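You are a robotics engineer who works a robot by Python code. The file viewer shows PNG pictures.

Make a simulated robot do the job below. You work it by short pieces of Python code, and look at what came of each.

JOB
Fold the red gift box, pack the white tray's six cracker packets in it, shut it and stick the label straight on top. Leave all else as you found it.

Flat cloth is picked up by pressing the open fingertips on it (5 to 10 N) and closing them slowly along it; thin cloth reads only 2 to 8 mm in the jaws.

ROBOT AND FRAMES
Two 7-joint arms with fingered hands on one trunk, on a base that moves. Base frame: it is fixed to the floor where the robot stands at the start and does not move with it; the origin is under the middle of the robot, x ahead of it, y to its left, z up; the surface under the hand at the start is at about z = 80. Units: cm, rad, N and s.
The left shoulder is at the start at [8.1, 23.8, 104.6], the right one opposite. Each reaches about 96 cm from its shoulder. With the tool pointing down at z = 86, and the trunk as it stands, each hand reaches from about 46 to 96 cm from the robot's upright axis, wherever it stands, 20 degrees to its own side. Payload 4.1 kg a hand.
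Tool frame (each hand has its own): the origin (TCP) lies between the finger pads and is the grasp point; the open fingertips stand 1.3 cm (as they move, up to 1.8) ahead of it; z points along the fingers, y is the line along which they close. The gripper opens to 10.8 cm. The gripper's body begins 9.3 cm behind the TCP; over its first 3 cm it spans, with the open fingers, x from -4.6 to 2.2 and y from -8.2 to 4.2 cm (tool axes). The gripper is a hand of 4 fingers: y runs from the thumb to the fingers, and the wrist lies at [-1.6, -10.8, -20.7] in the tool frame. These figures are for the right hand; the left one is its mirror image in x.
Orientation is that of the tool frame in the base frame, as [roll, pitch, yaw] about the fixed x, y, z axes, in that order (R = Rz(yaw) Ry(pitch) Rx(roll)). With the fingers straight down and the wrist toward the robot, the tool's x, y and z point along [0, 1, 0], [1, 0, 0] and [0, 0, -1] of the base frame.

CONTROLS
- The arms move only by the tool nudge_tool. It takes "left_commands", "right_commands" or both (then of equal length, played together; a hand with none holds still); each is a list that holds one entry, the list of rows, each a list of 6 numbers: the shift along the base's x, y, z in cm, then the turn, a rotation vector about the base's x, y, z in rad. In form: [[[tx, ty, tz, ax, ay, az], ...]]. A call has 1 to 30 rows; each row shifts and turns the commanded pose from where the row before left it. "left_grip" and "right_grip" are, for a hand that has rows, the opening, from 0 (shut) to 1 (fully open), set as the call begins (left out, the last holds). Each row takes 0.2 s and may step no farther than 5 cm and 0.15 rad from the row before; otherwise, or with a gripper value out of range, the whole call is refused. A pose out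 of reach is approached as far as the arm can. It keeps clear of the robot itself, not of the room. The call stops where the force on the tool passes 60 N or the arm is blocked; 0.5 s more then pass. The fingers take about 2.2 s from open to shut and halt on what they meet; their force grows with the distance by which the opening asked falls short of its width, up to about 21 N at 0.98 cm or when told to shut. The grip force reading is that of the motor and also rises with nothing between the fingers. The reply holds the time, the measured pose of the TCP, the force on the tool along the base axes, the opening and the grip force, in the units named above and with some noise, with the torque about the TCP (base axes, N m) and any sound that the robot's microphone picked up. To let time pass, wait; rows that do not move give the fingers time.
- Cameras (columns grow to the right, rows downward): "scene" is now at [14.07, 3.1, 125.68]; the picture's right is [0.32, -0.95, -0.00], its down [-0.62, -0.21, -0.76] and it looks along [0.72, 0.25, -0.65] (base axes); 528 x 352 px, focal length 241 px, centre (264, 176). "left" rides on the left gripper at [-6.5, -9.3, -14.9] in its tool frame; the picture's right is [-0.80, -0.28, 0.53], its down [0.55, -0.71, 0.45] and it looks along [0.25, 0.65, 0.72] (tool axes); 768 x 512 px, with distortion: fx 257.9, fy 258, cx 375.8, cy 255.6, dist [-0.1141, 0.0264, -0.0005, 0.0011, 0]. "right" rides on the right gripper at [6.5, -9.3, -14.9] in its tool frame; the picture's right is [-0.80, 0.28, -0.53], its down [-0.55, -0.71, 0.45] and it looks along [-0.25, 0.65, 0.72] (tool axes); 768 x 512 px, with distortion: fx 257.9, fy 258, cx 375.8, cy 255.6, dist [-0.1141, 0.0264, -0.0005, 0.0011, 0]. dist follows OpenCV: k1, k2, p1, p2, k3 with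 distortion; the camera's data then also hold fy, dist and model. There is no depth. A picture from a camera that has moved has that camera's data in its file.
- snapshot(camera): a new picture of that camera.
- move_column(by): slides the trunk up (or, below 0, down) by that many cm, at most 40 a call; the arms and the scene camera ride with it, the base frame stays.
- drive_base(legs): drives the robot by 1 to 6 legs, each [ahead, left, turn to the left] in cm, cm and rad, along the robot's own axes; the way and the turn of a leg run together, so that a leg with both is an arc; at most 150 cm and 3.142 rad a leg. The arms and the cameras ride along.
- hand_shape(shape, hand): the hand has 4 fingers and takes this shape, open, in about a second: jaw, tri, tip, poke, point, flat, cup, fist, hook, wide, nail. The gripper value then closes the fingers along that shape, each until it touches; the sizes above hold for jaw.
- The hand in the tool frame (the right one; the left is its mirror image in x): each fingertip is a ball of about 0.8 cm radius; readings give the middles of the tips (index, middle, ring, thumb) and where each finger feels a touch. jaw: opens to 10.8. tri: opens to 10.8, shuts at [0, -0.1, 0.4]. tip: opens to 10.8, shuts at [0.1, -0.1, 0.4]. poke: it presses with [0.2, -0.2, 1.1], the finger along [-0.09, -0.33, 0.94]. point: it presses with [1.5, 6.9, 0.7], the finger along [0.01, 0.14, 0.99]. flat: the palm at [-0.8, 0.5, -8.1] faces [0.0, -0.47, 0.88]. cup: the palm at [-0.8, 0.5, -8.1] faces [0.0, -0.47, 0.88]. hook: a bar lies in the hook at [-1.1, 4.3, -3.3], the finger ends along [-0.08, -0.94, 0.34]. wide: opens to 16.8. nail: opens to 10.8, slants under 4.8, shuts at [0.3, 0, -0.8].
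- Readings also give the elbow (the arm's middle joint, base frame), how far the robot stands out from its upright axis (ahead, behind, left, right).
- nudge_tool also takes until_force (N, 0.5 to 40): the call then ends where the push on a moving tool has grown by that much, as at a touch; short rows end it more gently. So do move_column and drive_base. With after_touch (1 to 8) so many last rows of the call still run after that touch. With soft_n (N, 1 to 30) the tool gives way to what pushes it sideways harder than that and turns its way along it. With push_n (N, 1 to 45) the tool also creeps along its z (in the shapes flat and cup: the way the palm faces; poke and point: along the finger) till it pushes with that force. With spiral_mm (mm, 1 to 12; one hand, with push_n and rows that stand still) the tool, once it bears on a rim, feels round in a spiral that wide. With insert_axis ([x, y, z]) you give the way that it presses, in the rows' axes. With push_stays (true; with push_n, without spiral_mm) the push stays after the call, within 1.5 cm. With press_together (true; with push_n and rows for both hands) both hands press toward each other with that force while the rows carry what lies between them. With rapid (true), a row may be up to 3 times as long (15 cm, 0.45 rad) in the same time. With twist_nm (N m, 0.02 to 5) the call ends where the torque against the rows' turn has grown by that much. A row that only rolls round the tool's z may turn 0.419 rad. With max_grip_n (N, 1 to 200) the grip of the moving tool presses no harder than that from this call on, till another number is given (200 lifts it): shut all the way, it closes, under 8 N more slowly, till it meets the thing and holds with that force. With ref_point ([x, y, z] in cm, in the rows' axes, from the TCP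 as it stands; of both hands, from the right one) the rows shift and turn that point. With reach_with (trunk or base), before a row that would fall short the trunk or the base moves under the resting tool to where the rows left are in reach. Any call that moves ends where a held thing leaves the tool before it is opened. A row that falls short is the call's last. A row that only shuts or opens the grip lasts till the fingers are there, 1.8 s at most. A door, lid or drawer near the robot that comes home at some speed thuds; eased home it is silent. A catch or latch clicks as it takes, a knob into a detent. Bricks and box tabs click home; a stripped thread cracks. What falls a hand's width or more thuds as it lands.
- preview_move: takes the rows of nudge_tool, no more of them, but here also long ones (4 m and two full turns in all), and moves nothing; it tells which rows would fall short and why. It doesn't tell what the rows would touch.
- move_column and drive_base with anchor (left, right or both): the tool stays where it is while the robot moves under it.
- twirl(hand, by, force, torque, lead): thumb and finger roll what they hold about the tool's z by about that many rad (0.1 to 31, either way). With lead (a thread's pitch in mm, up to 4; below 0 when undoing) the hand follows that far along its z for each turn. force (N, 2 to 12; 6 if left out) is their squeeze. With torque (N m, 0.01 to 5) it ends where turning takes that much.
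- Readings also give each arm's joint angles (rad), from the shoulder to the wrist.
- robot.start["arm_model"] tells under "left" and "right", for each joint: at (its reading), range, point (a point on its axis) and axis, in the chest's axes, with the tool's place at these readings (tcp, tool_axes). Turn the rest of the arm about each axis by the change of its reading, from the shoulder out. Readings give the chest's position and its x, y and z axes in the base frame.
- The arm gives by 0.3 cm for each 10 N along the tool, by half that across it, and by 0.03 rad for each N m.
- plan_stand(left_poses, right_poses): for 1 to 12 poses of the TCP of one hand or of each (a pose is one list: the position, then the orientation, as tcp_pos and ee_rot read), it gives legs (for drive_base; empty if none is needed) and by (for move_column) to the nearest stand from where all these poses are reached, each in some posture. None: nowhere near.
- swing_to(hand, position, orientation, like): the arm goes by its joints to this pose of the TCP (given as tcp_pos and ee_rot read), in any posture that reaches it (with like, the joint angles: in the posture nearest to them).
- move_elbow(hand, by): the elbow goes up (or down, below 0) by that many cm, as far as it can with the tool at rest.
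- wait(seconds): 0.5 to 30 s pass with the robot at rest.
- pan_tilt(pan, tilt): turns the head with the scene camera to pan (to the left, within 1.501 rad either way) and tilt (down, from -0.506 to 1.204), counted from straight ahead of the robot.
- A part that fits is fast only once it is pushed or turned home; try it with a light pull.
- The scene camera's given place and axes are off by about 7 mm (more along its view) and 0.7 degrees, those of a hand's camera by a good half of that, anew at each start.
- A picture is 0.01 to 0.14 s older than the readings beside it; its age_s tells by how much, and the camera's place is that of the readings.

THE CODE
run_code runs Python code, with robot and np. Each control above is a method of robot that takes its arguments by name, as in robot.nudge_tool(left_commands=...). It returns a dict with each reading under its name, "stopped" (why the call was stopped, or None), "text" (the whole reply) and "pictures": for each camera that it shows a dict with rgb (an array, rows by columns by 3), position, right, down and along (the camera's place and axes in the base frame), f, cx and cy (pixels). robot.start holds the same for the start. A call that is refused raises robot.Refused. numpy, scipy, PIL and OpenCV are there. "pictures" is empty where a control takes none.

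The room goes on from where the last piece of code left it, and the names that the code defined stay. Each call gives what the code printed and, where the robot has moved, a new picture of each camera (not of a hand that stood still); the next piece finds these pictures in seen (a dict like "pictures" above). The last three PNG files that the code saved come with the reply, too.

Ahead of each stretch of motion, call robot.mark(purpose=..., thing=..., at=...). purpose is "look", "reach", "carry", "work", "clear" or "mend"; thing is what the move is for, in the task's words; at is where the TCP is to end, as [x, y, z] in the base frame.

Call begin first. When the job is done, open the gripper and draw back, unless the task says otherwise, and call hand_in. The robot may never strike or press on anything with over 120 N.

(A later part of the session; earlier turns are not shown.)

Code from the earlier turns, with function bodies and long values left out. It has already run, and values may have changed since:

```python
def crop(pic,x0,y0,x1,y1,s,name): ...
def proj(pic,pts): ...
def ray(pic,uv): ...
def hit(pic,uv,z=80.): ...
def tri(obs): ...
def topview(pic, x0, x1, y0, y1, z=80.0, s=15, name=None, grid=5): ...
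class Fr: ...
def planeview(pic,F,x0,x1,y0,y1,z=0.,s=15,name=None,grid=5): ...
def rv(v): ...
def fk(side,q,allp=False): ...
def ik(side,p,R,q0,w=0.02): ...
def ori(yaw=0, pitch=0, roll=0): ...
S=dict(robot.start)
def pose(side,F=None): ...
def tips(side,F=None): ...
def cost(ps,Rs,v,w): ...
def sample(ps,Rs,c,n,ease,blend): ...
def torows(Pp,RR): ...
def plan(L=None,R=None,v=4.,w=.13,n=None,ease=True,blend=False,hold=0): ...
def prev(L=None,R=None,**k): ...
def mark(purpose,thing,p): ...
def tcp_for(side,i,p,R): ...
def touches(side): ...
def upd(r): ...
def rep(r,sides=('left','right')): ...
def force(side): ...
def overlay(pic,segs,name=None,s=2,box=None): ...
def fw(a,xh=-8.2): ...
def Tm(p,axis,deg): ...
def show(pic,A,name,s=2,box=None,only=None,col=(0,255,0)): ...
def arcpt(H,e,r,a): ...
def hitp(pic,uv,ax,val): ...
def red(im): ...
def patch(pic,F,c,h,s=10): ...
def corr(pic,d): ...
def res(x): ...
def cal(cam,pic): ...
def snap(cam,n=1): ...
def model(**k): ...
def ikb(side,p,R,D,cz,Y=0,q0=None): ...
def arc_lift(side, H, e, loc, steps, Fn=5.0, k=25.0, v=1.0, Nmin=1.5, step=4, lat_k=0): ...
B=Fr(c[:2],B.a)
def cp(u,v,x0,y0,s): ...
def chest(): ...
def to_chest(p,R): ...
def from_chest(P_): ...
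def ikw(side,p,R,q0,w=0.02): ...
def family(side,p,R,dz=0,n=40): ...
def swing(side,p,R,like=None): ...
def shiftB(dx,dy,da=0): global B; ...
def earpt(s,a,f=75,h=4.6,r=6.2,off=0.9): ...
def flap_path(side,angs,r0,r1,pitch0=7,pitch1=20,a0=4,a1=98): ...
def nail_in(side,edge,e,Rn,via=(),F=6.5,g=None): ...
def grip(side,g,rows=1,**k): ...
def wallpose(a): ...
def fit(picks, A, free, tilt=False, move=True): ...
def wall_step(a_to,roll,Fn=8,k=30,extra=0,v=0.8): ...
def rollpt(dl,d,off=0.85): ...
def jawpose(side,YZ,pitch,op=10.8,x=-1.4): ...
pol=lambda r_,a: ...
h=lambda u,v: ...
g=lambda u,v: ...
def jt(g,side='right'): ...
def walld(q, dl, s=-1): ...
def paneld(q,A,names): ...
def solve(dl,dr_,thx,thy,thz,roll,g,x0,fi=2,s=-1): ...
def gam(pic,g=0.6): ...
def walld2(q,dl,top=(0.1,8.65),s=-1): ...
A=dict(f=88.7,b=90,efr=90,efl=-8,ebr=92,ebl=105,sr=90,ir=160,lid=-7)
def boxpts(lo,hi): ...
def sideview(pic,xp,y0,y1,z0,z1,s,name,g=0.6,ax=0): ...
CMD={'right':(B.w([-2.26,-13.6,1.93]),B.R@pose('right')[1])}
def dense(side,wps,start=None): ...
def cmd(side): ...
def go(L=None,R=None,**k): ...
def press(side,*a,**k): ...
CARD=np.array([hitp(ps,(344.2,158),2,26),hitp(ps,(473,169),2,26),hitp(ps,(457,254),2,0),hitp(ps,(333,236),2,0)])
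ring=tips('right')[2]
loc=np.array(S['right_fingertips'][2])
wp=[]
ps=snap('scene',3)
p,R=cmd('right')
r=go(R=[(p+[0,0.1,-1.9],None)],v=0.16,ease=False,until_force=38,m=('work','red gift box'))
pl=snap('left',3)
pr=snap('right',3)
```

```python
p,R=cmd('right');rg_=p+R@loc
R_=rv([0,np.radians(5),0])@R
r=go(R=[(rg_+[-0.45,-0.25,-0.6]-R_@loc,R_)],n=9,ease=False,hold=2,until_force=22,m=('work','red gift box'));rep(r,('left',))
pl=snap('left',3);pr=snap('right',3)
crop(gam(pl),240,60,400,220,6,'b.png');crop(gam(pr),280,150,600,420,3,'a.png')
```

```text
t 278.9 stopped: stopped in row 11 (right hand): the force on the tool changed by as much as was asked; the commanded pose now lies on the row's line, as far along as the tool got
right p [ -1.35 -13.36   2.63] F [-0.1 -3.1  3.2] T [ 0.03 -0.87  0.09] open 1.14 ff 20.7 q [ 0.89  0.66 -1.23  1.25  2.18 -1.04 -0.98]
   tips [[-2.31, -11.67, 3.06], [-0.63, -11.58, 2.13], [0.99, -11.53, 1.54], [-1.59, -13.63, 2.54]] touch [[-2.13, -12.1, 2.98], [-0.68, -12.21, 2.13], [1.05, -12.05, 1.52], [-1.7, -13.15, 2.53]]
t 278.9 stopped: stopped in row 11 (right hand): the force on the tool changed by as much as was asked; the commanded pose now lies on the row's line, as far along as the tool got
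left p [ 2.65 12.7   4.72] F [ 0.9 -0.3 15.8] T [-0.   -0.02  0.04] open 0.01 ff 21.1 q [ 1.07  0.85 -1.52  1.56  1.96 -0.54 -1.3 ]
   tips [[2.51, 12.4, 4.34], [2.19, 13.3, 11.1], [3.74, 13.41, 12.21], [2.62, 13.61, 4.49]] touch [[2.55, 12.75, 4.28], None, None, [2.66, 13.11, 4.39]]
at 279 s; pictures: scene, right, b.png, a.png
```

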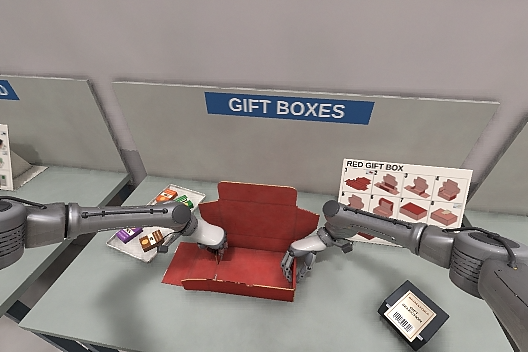

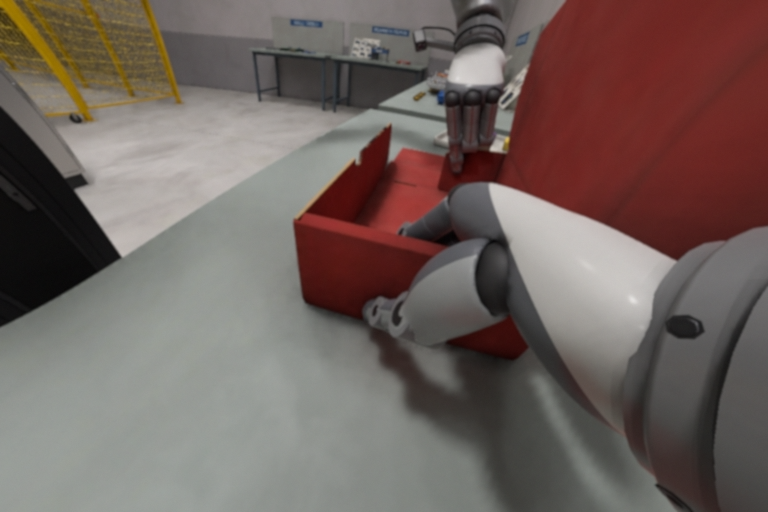

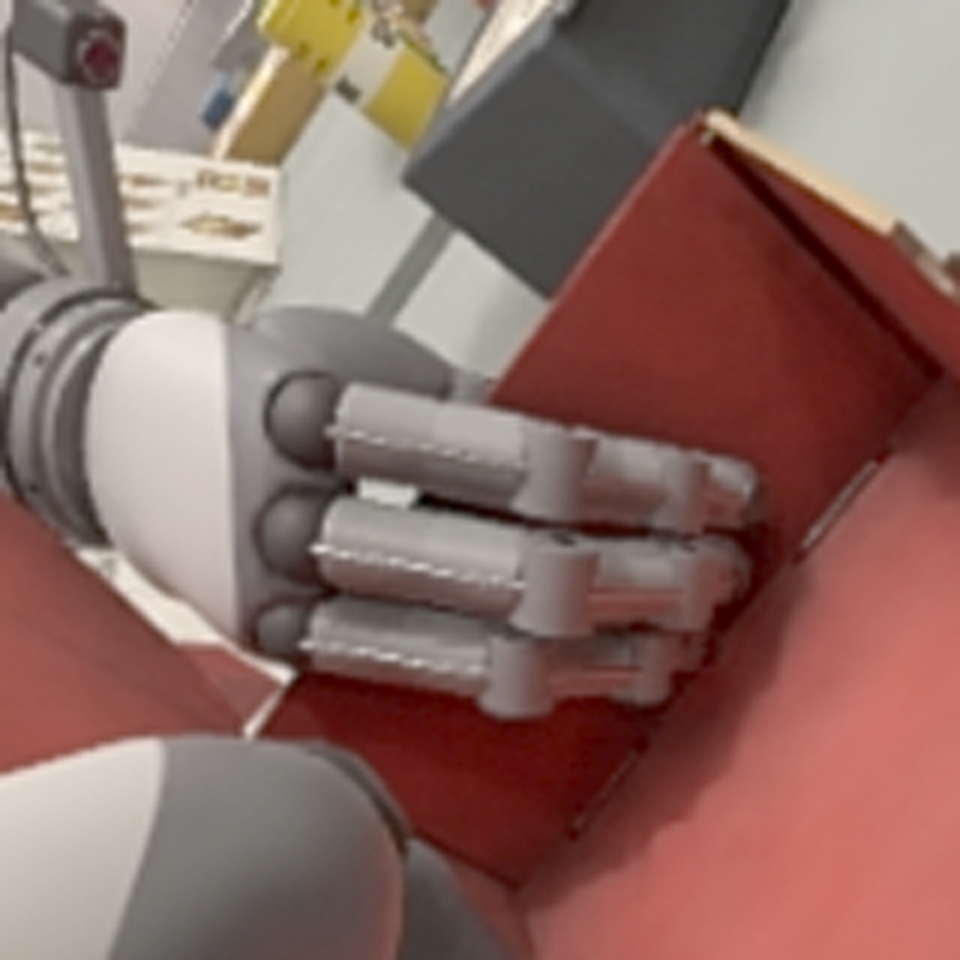

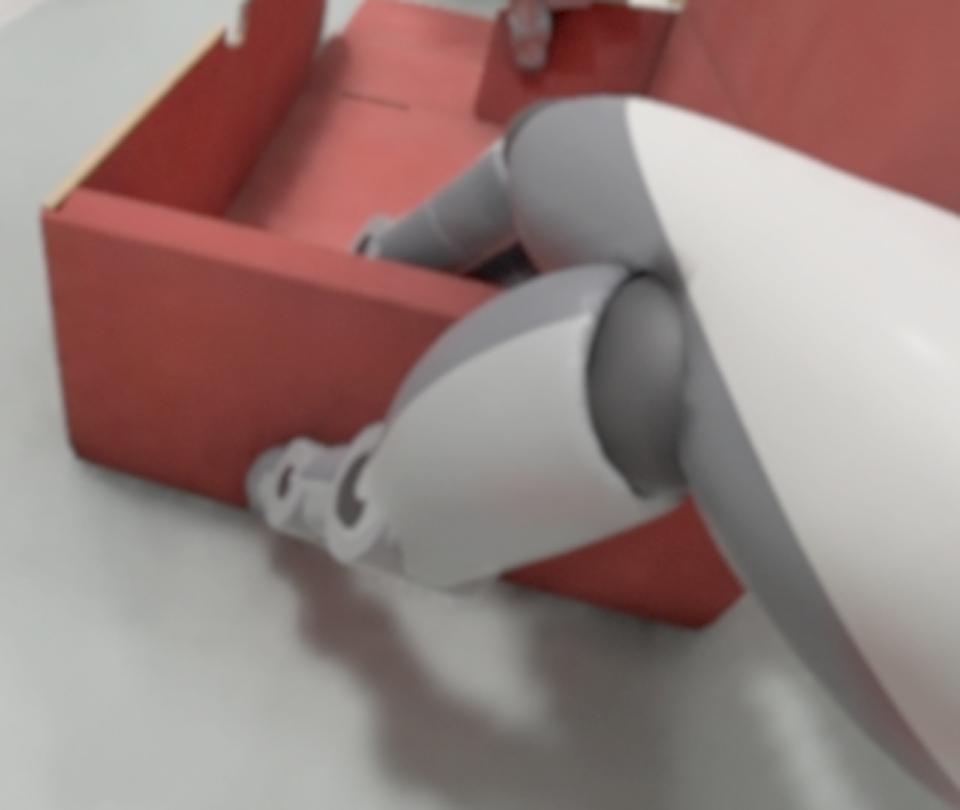

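```python
pl=snap('left',12);pr=snap('right',8);ps=snap('scene',6)
crop(gam(pl,.5),320,110,410,215,9,'b.png');crop(gam(pr,.6),285,195,345,245,14,'a.png');crop(gam(pl,.7),230,30,560,400,3,'c.png')
print(r['text'])
```

```text
time: 278.9
left_tcp_pos: [77.75, 33.38, 84.72]
left_ee_rot: [3.09, -0.215, 0.127]
left_ft_force: [0.9, -0.2, 15.8]
left_mean force: [4.0, 0.95, 10.63]
left_still pressing with: 14
left_wrist_torque: [0.0, -0.02, 0.04]
left_opening: 0.01
left_finger_force: 21.1
left_shape: tip
left_fingertips: [[-0.22, 0.28, 0.36], [0.91, -0.27, -6.35], [2.66, -0.35, -7.11], [-0.08, -0.92, 0.17]]
left_touch: [[-0.19, -0.07, 0.41], -, -, [-0.06, -0.42, 0.3]]
left_joint angles: [1.066, 0.853, -1.518, 1.564, 1.965, -0.536, -1.299]
left_elbow: [47.26, 56.04, 124.3]
right_tcp_pos: [77.16, 7.02, 82.63]
right_ee_rot: [2.978, -0.506, -2.924]
right_ft_force: [0.3, -3.1, 3.2]
right_mean force: [-17.22, -1.68, 44.81]
right_wrist_torque: [0.14, -0.86, 0.09]
right_opening: 1.14
right_finger_force: 20.7
right_shape: jaw
right_fingertips: [[0.92, 1.74, 0.3], [-1.01, 1.68, 0.29], [-2.71, 1.64, 0.01], [0.19, -0.28, 0.16]]
right_touch: [[0.75, 1.3, 0.23], [-0.92, 1.06, 0.24], [-2.73, 1.12, -0.06], [0.24, 0.2, 0.28]]
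right_joint angles: [0.89, 0.663, -1.23, 1.253, 2.18, -1.04, -0.979]
right_elbow: [70.34, -26.1, 116.02]
right joints allow a turn about the tool's z of: [0.698, -0.698]
trunk travel left (down, up): [-84.2, 9.8]
robot x, y, heading: [22.7, 1.6, 0.289]
stands out: [68.3, 28.9, 53.1, 48.0]
chest position: [22.89, 2.04, 133.38]
chest axes: [[0.9591, 0.2829, -0.0022], [-0.2829, 0.9591, 0.0002], [0.0022, 0.0005, 1.0]]
head pan, tilt: [-0.002, 0.681]
stopped in row 11 (right hand): the force on the tool changed by as much as was asked; the commanded pose now lies on the row's line, as far along as the tool got
at 279 s; pictures: b.png, a.png, c.png
```

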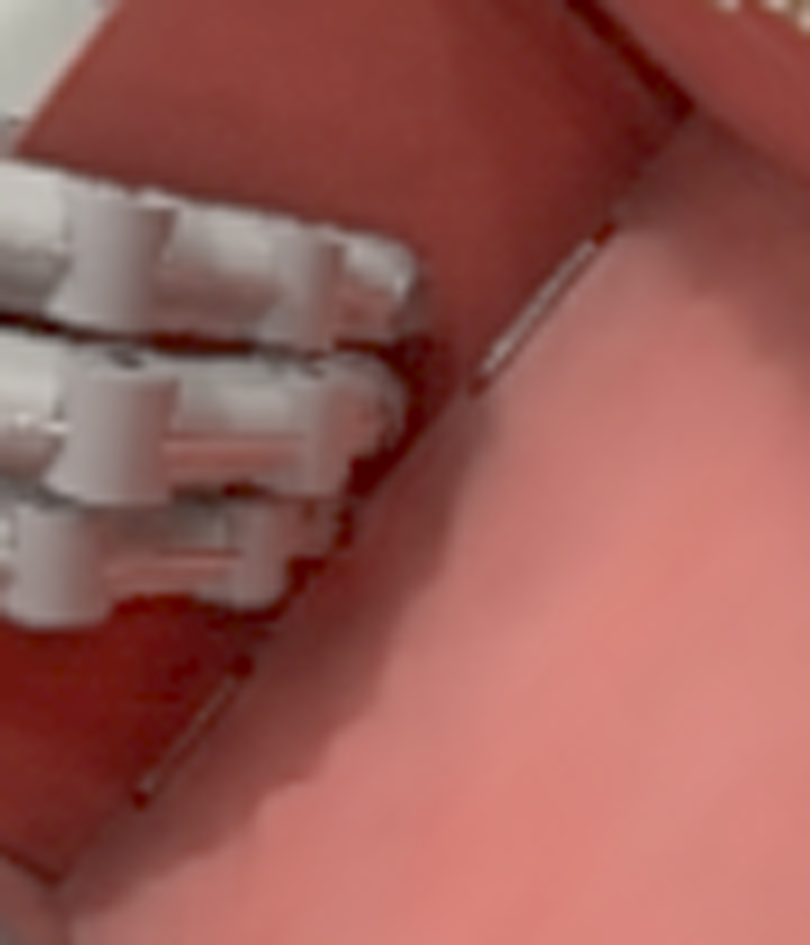

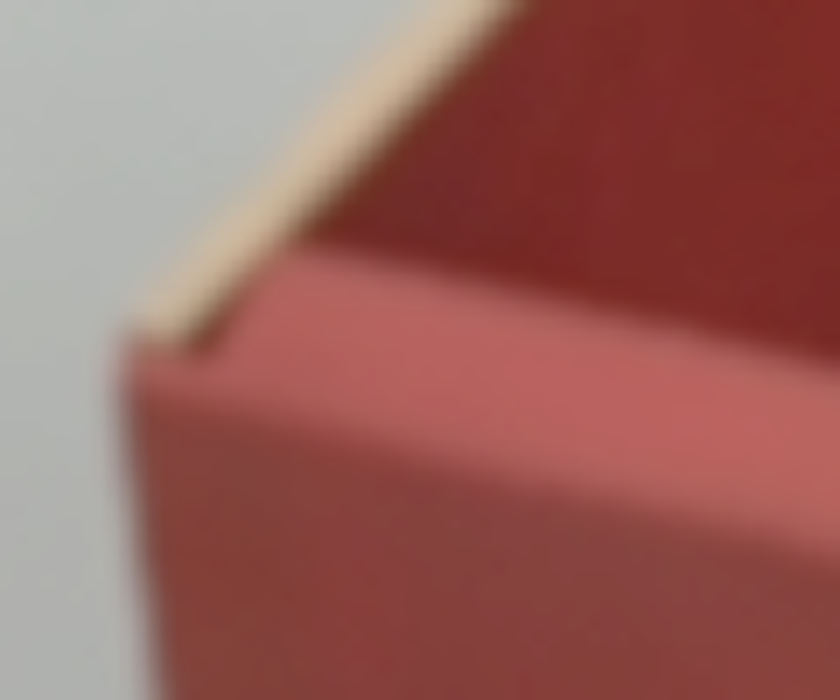

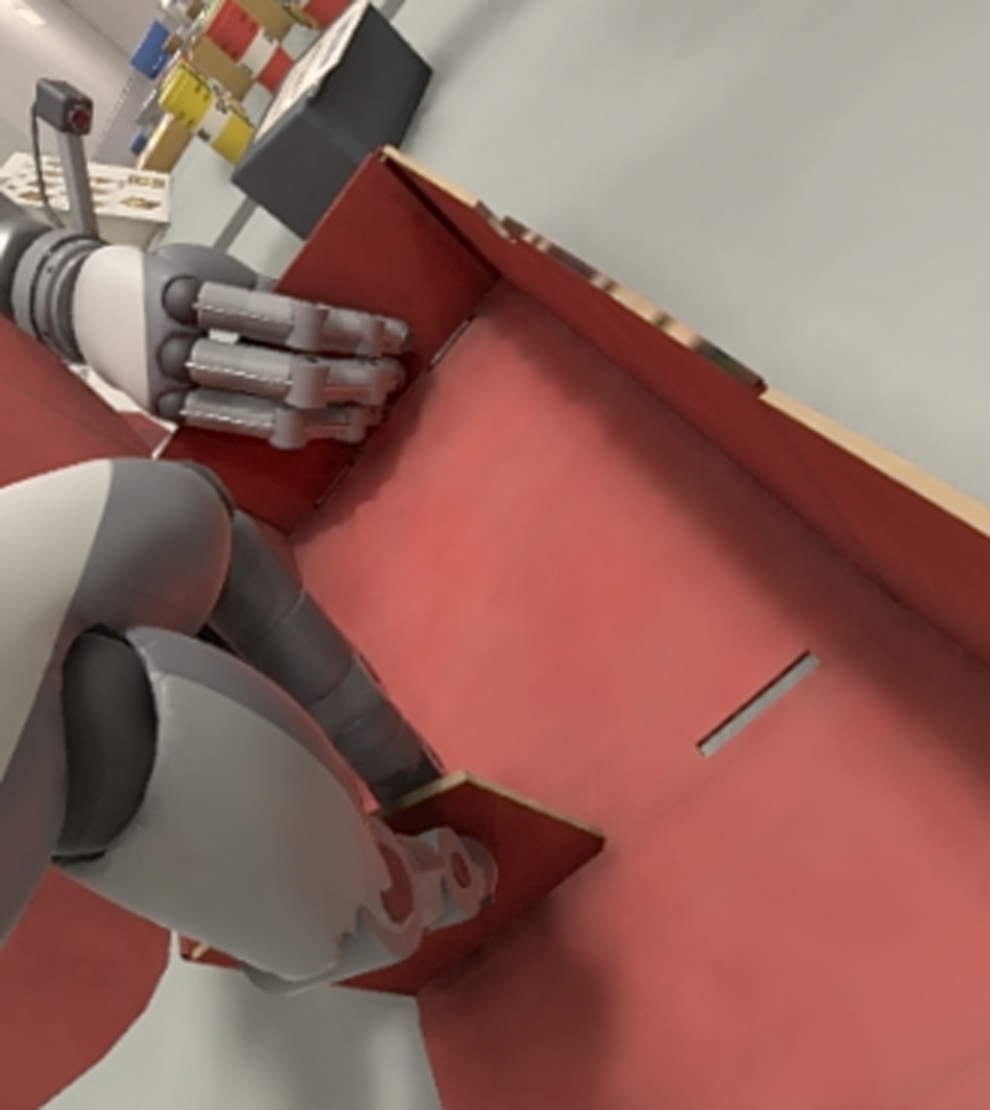

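```python
crop(gam(pr,.6),280,150,600,420,3,'a.png')
pk=[(pr,cp(73,452,280,150,3),'sr',0),(pr,cp(125,365,285,195,14),'sr',1),(pr,cp(703,626,280,150,3),'sr',3),(pr,cp(155,328,285,195,14),'front',1),(pr,cp(226,30,280,150,3),'front',2),
(pl,cp(759,704,230,30,3),'slotl-4','c'),(pl,cp(387,149,230,30,3),'front',1),(pl,cp(764,389,230,30,3),'front',5),(pl,cp(545,312,320,110,9),'slotr-4','c'),(pl,cp(195,732,320,110,9),'slotr4','c')]
x=fit(pk,A,['f','sr'],tilt=True)
x=fit(pk,A,['f','sr'])
shiftB(x[0],x[1],np.degrees(x[2]));A['f']=x[6];A['sr']=x[7]
t=tri([(pr,cp(285,245,285,195,14)),(pl,cp(378,152,230,30,3))]);print('apex',B.b(t[0]),t[1])
t=tri([(pr,cp(155,328,285,195,14)),(pl,cp(387,149,230,30,3))]);print('front top',B.b(t[0]),t[1])
for uv in [(215,345),(285,245),(840,370)]: print(np.round(hitp(pr,cp(*uv,285,195,14),0,-8.1),2),np.round(hitp(pr,cp(*uv,285,195,14),1,-12.3),2))
for uv in [(20,150),(120,0),(690,112),(540,305),(555,320),(460,385)]: print(uv,np.round(hitp(pl,cp(*uv,320,110,9),1,-12.3),2))
show(pl,A,'b.png',9,(320,110,410,215),only=['slotr4','slotr-4','ir'])
```

```text
shift [0.45 0.26] turn 1.49 z 0.01 tilt [-0.5 -0.8] {'f': np.float64(89.3), 'sr': np.float64(89.9)}
[[0.4, 1.6], [-0.1, -0.1], [-0.0, -0.1], [-0.1, 0.4], [-0.4, -0.9], [1.0, 1.2], [-1.3, -1.3], [-0.3, 0.1], [0.5, -0.3], [-0.1, 0.0]]
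shift [0.43 0.37] turn 1.31 z -0.00 tilt [-0. -0.] {'f': np.float64(88.7), 'sr': np.float64(89.2)}
[[0.5, 0.2], [0.5, 0.5], [-2.3, 0.2], [0.0, -0.0], [0.0, -2.0], [0.7, 1.9], [-0.9, -1.3], [-2.4, -1.3], [1.3, 0.0], [1.1, 0.7]]
apex [ -8.17652762 -12.21819999   8.20865597] [array([0.1, 0.1]), array([ 0. , -0.1])]
front top [ -8.56244302 -12.69280602   7.90688631] [array([0.8, 0.6]), array([ 0.1, -0.6])]
[ -8.1  -13.06   8.2 ] [ -8.55 -12.3    7.62]
[ -8.1  -12.37   8.32] [ -8.14 -12.3    8.27]
[-8.1  -4.74  2.95] [ -5.46 -12.3    8.31]
(20, 150) [ -1.4 -12.3   8.2]
(120, 0) [ -3.86 -12.3    8.29]
(690, 112) [ -7.98 -12.3    0.67]
(540, 305) [ -4.41 -12.3    0.52]
(555, 320) [ -4.39 -12.3    0.16]
(460, 385) [ -2.69 -12.3    0.7 ]
at 279 s; pictures: a.png, b.png
```

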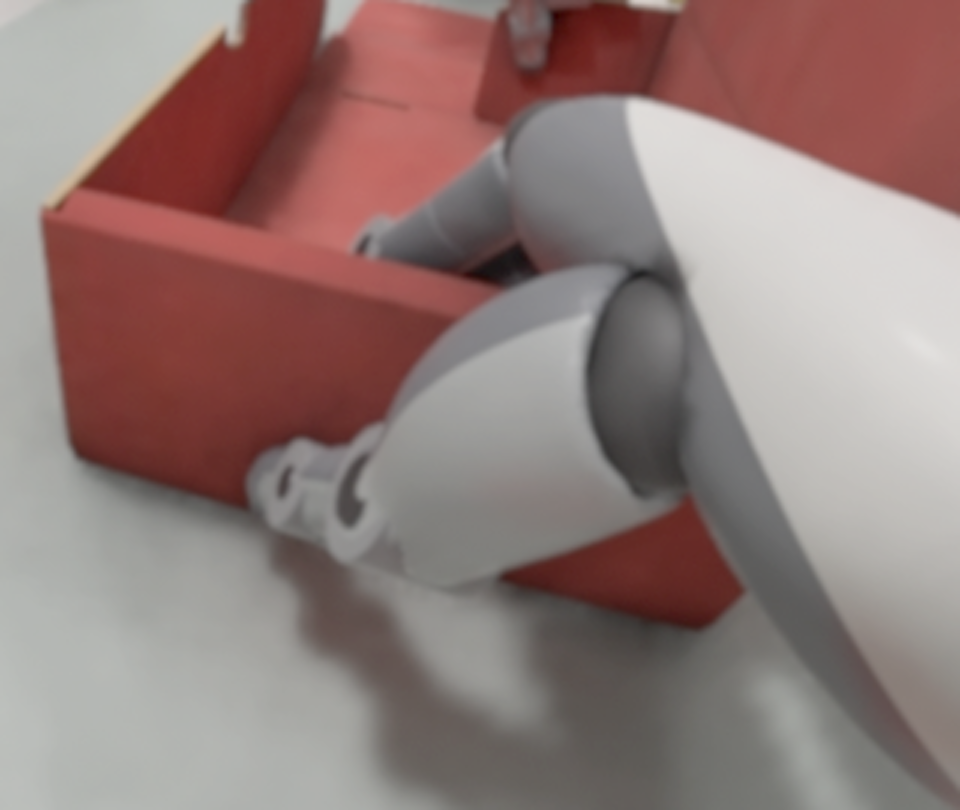

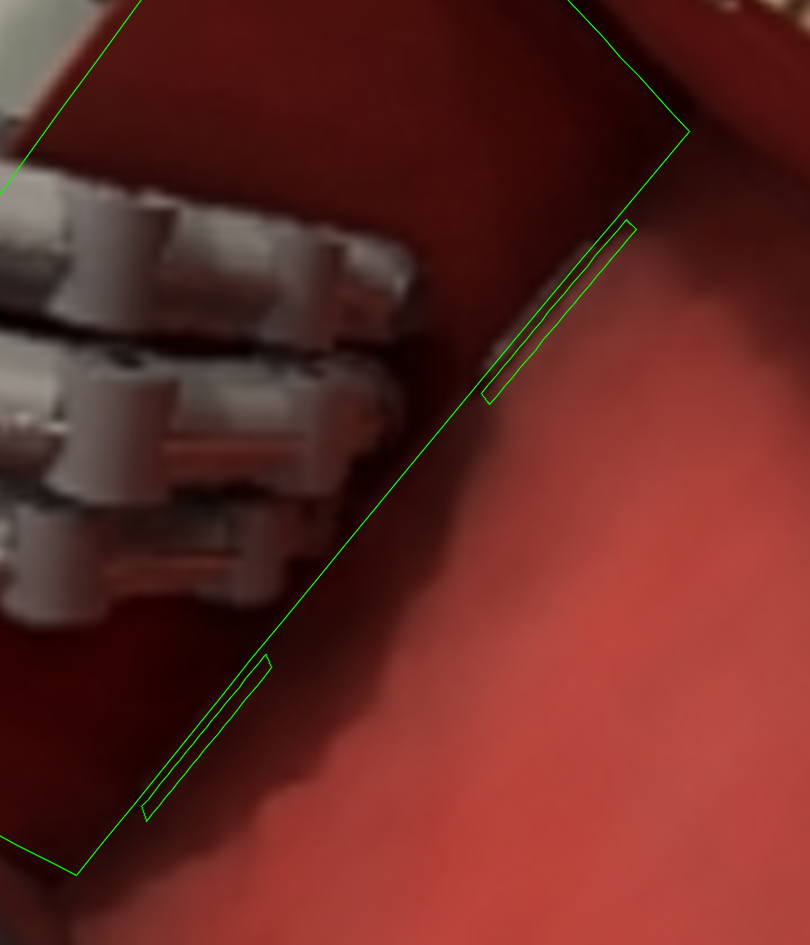

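```python
CMD.pop('right',None);mark('work','red gift box',pose('right')[0]+[0,0,-0.2])
r=grip('right',0.0,rows=3,max_grip_n=7)
p,R=pose('right');loc=np.array(S['right_fingertips'][2]);rg_=p+R@loc;R_=rv([0,np.radians(4),0])@R
r=go(R=[(rg_+[-0.7,-0.3,-1.5]-R_@loc,R_)],n=12,ease=False,hold=3,until_force=45,m=('work','red gift box'));rep(r,('left',));print(S.get('right_mean force'))
pl=snap('left',8);pr=snap('right',6)
crop(gam(pl,.5),320,110,410,215,9,'b.png');crop(gam(pr,.6),285,195,345,245,14,'a.png')
```

```text
t 280.0 stopped: None
right p [ -2.25 -13.59   2.69] F [ 0.1 -1.4  5.5] T [-0.02 -0.75  0.09] open 1.18 ff 7.3 q [ 0.89  0.66 -1.23  1.25  2.18 -1.04 -0.98]
   tips [[-3.19, -11.82, 3.04], [-1.51, -11.68, 2.16], [0.11, -11.85, 1.55], [-2.57, -14.01, 2.49]] touch [[-3.15, -12.43, 3.11], None, [0.11, -12.44, 1.52], [-2.47, -13.4, 2.47]]
Traceback (most recent call last):
  File "code126", line 4, in <module>
    r=go(R=[(rg_+[-0.7,-0.3,-1.5]-R_@loc,R_)],n=12,ease=False,hold=3,until_force=45,m=('work','red gift box'));rep(r,('left',));print(S.get('right_mean force'))
  File "code114", line 15, in go
    r=_go(L=L,R=R,**k)
  File "code8", line 46, in go
    r=upd(robot.nudge_tool(**a,**kw))
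          ~~~~~~~~~~~~~~~~^^^^^^^^^^
Refused: 45 is not a number from 0.5 to 40
at 280 s; pictures: scene
```

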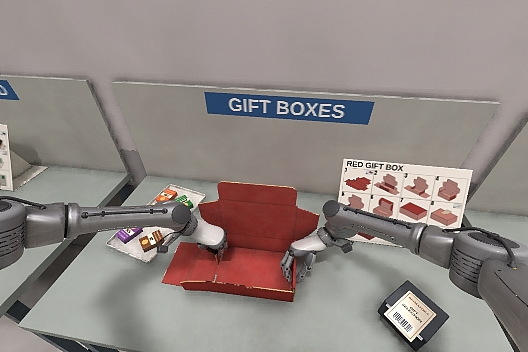

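```python
r=go(R=[(rg_+[-0.7,-0.3,-1.5]-R_@loc,R_)],n=12,ease=False,hold=3,until_force=40,m=('work','red gift box'));rep(r,('left',));print(S.get('right_mean force'))
pl=snap('left',8);pr=snap('right',6)
crop(gam(pl,.5),320,110,410,215,9,'b.png');crop(gam(pr,.6),285,195,345,245,14,'a.png')
```

```text
t 283.5 stopped: None
right p [ -2.34 -13.63   2.53] F [ 2.2 -2.8 37.1] T [ 0.08 -2.56  0.26] open 1.28 ff 7.4 q [ 0.88  0.64 -1.21  1.21  2.19 -1.08 -1.  ]
   tips [[-3.21, -11.84, 3.06], [-1.7, -11.68, 2.15], [0.1, -11.81, 1.43], [-2.51, -14.17, 2.49]] touch [[-3.2, -12.59, 3.0], None, [0.05, -12.57, 1.4], [-2.57, -13.57, 2.31]]
t 283.5 stopped: None
left p [ 2.48 12.26  4.73] F [ 2.4 -0.1 14.7] T [ 0.01 -0.04  0.02] open 0.01 ff 21.3 q [ 1.06  0.85 -1.51  1.55  1.97 -0.54 -1.31]
   tips [[2.33, 11.96, 4.35], [2.02, 12.87, 11.11], [3.57, 12.95, 12.22], [2.47, 13.17, 4.5]] touch [[2.42, 12.28, 4.24], None, None, [2.46, 12.64, 4.45]]
[2.37, -2.16, 37.11]
at 284 s; pictures: scene, b.png, a.png
```

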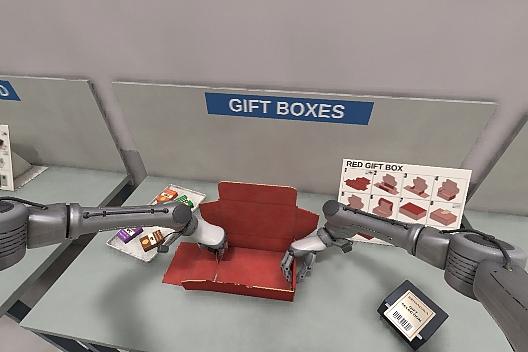

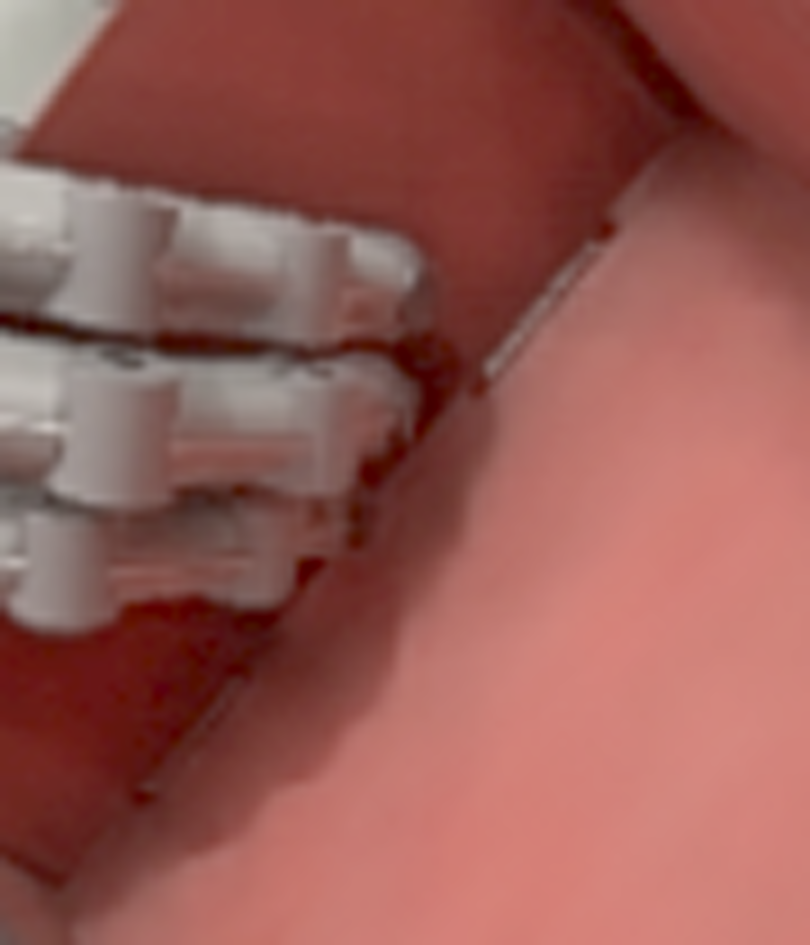

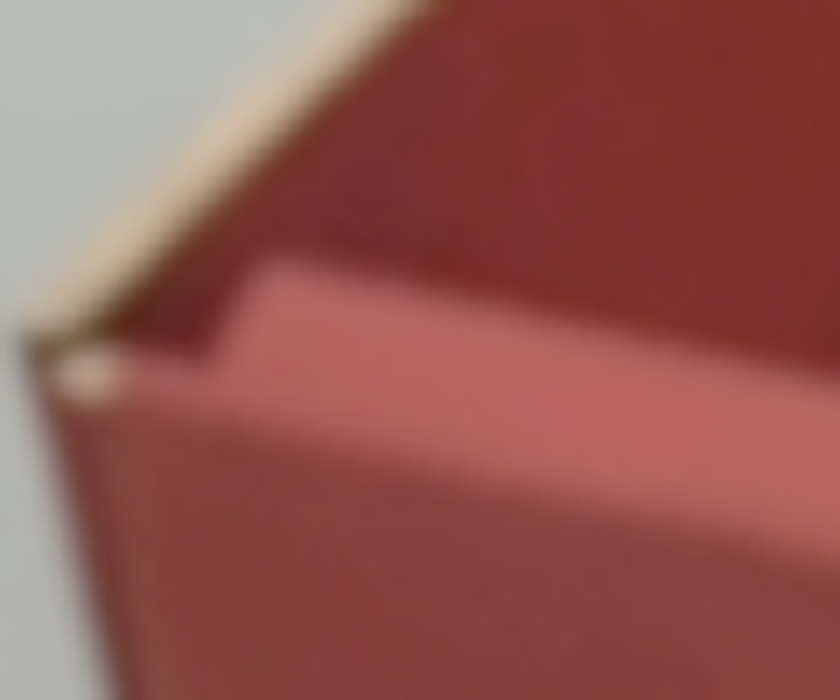

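```python
pc,Rc=cmd('right');pm,Rm=pose('right')
piv=np.array([-0.6,0.7,0.2]);Rx=rv([np.radians(-11),0,0])
print(np.round(Rx@Rm@[0,0,-8],2),np.round(Rm@[0,0,-8],2))
up=pm+Rm@piv+[0,0,0.15];dn=pc+Rc@piv
wp=[(up-Rm@piv,Rm),(up+[0,0,0.1]-Rx@Rm@piv,Rx@Rm)]
r=go(R=wp,v=0.5,w=0.06,m=('work','red gift box'))
r=go(R=[(dn+[0,0.1,0]-Rx@Rc@piv,Rx@Rc)],n=12,ease=False,hold=3,until_force=40,m=('work','red gift box'));rep(r,('left',));print(S.get('right_mean force'))
pl=snap('left',8);pr=snap('right',6)
crop(gam(pl,.5),320,110,410,215,9,'b.png');crop(gam(pr,.6),280,170,600,420,3,'a.png');crop(gam(pl),240,60,400,220,6,'c.png')
```

```text
[4.01 0.17 6.92] [ 4.01 -1.15  6.83]
t 285.6 stopped: None
right p [ -2.41 -13.52   2.84] F [ 1.8 -3.3  2.6] T [ 0.24 -0.3  -0.19] open 1.24 ff 6.9 q [ 0.97  0.66 -1.35  1.3   2.1  -1.   -0.77]
   tips [[-3.25, -11.76, 2.96], [-1.76, -11.68, 2.1], [-0.05, -11.82, 1.44], [-2.73, -14.04, 2.77]] touch [[-3.24, -12.45, 2.95], [-1.69, -12.43, 2.03], [-0.04, -12.47, 1.44], [-2.75, -13.27, 2.65]]
t 289.1 stopped: None
right p [ -2.46 -13.53   2.55] F [ 1.7 -1.3 32.7] T [ 0.09 -1.58  0.36] open 1.24 ff 7.1 q [ 0.97  0.62 -1.34  1.24  2.11 -1.04 -0.78]
   tips [[-3.35, -11.74, 2.67], [-1.82, -11.7, 1.77], [-0.08, -11.92, 1.21], [-2.77, -14.06, 2.49]] touch [[-3.26, -12.47, 2.67], None, [-0.17, -12.24, 0.37], [-2.74, -13.43, 2.39]]
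  > the right wrist leant on something, up to 5 N
t 289.1 stopped: None
left p [ 2.47 12.31  4.72] F [ 2.3 -0.4 14.7] T [ 0.01 -0.03  0.02] open 0.0 ff 20.7 q [ 1.06  0.85 -1.51  1.55  1.97 -0.54 -1.31]
   tips [[2.32, 12.02, 4.34], [2.01, 12.92, 11.1], [3.56, 13.0, 12.21], [2.46, 13.22, 4.49]] touch [[2.4, 12.38, 4.27], None, None, [2.41, 12.7, 4.4]]
  > the right wrist leant on something, up to 5 N
[1.7, -1.79, 33.17]
at 289 s; pictures: scene, right, b.png, a.png, c.png
```

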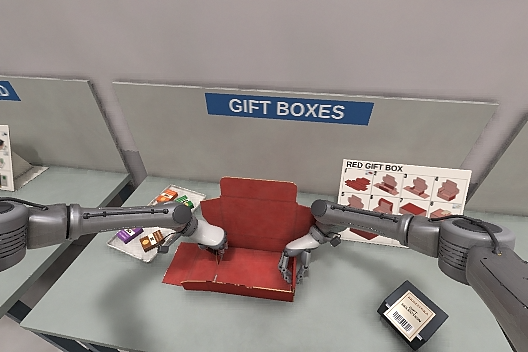

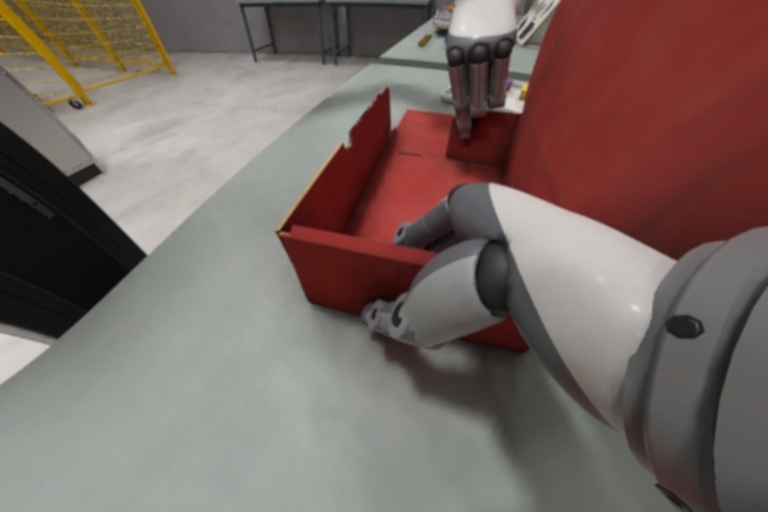

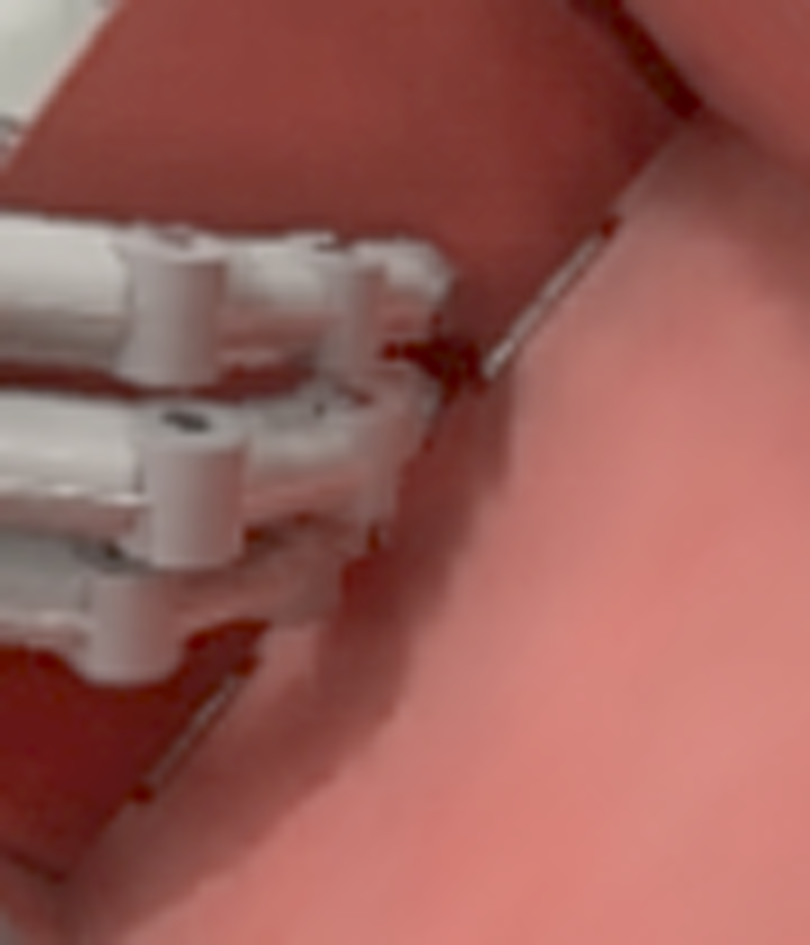

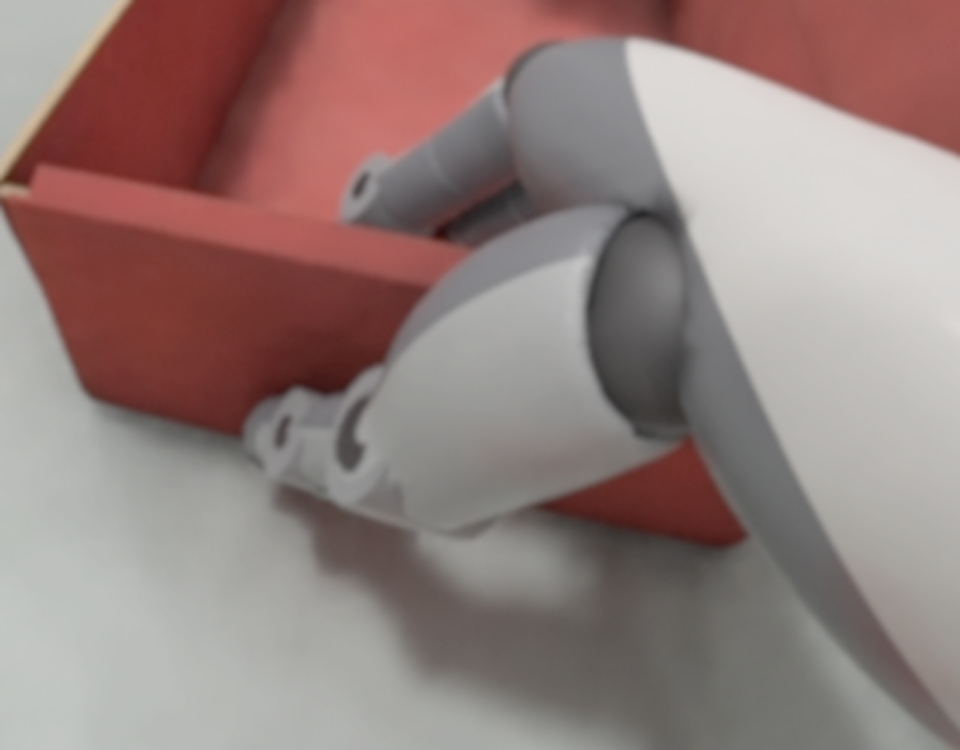

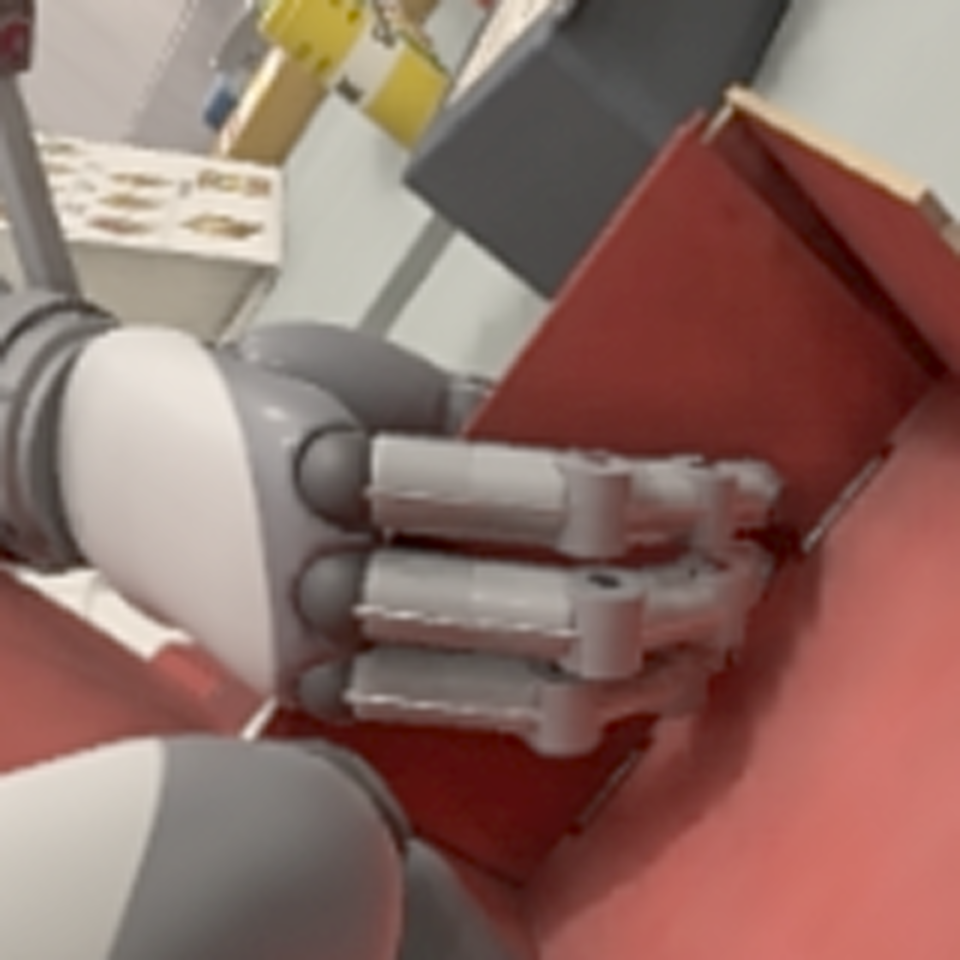

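```python
pc,Rc=cmd('right')
r=go(R=[(pc+[0.2,0,1.05],None)],v=0.35,ease=False,m=('work','red gift box'))
r=grip('right',0.19,rows=4,max_grip_n=200)
pl=snap('left',8);pr=snap('right',6)
crop(gam(pl,.5),320,110,410,215,9,'b.png');crop(gam(pr,.6),280,170,600,420,3,'a.png')
```

```text
t 290.4 stopped: None
right p [ -2.5  -13.56   2.74] F [2.9 1.3 9.9] T [-0.06 -0.95  0.3 ] open 1.25 ff 6.7 q [ 0.97  0.63 -1.34  1.25  2.11 -1.05 -0.76]
   tips [[-3.39, -11.77, 2.85], [-1.81, -11.8, 1.87], [-0.12, -11.8, 1.23], [-2.82, -14.09, 2.69]] touch [[-3.29, -12.46, 2.85], [-1.87, -12.44, 1.76], [-0.18, -12.08, 0.52], [-2.8, -13.38, 2.65]]
t 293.4 stopped: None
right p [ -2.18 -13.59   2.91] F [0.1 2.  1.5] T [ 0.01 -0.09  0.  ] open 1.67 ff 0.1 q [ 0.97  0.63 -1.34  1.26  2.1  -1.04 -0.76]
   tips [[-3.03, -11.52, 2.96], [-1.55, -11.45, 1.98], [0.17, -11.37, 1.38], [-2.48, -14.56, 2.77]] touch [[-2.95, -12.22, 2.83], [-1.5, -12.3, 2.06], [-0.0, -11.47, 0.43], None]
at 293 s; pictures: scene, right, b.png, a.png
```

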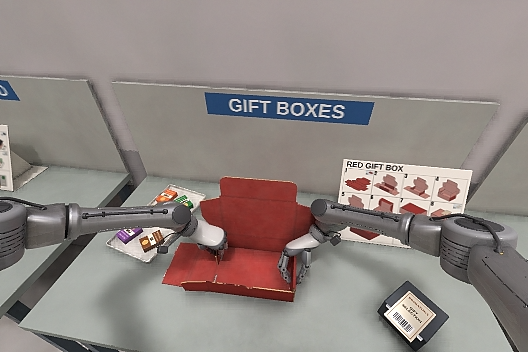

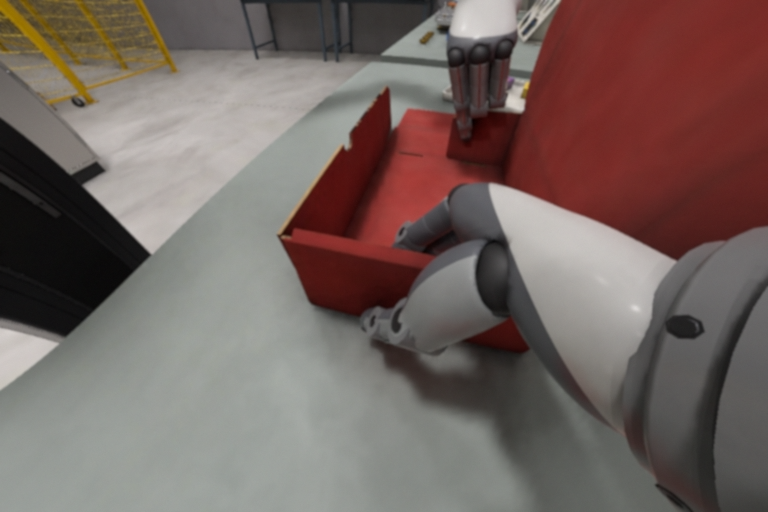

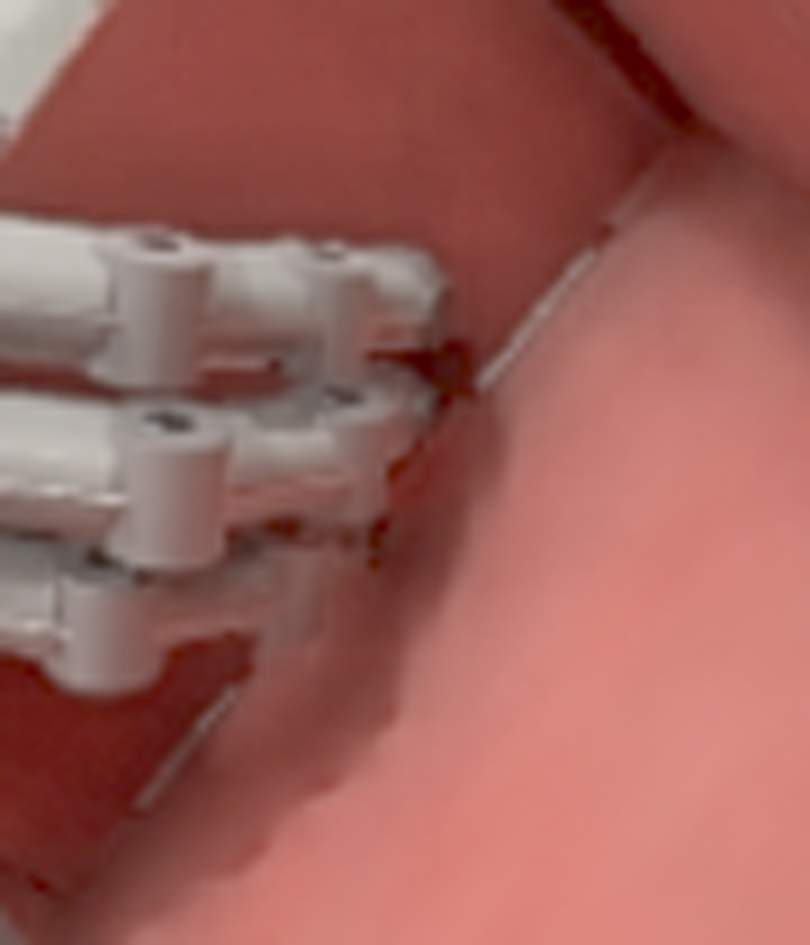

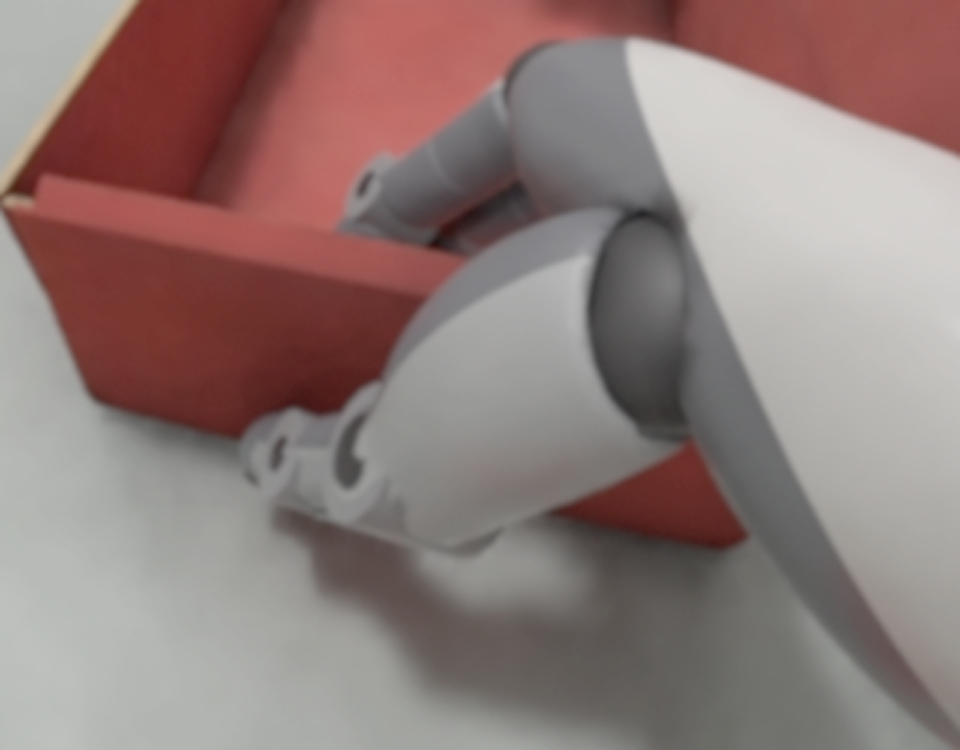

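```python
print([k for k in S if k not in ('pictures',)])
pl=snap('left',10)
planeview(pl,B,-10,2,10,32,z=0.25,s=45,name='a.png',grid=1)
print(np.round(B.b(pl['position']),1))
```

```text
['stopped', 'text', 'time', 'left_tcp_pos', 'left_ee_rot', 'left_ft_force', 'left_wrist_torque', 'left_opening', 'left_finger_force', 'left_shape', 'left_fingertips', 'left_joint angles', 'left_elbow', 'right_tcp_pos', 'right_ee_rot', 'right_ft_force', 'right_wrist_torque', 'right_opening', 'right_finger_force', 'right_shape', 'right_fingertips', 'right_joint angles', 'right_elbow', 'trunk travel left (down, up)', 'robot x, y, heading', 'stands out', 'chest position', 'chest axes', 'head pan, tilt', 'arm_model', "left joints allow a turn about the tool's z of", "right joints allow a turn about the tool's z of", 'left_mean force', 'left_still pressing with', 'right_mean force', 'stopped in row 7 (right hand)', 'stopped in row 6 (right hand)', 'stopped in row 8 (right hand)', 'stopped in row 9 (right hand)', 'stopped in row 4 (right hand)', 'stopped in row 10 (right hand)', 'stopped in row 5 (right hand)', 'right_still pressing with', 'stopped in row 6 (left hand)', 'stopped in row 10 (left hand)', 'stopped in row 3 (left hand)', 'stopped in row 1 (right hand)', 'the right forearm leant on something, up to 35 N', 'the right forearm leant on something, up to 12 N', 'stopped in row 11 (right hand)', 'the right wrist leant on something, up to 5 N', 'left_touch', 'right_touch']
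[-6.6 22.6 17. ]
at 293 s; pictures: a.png
```

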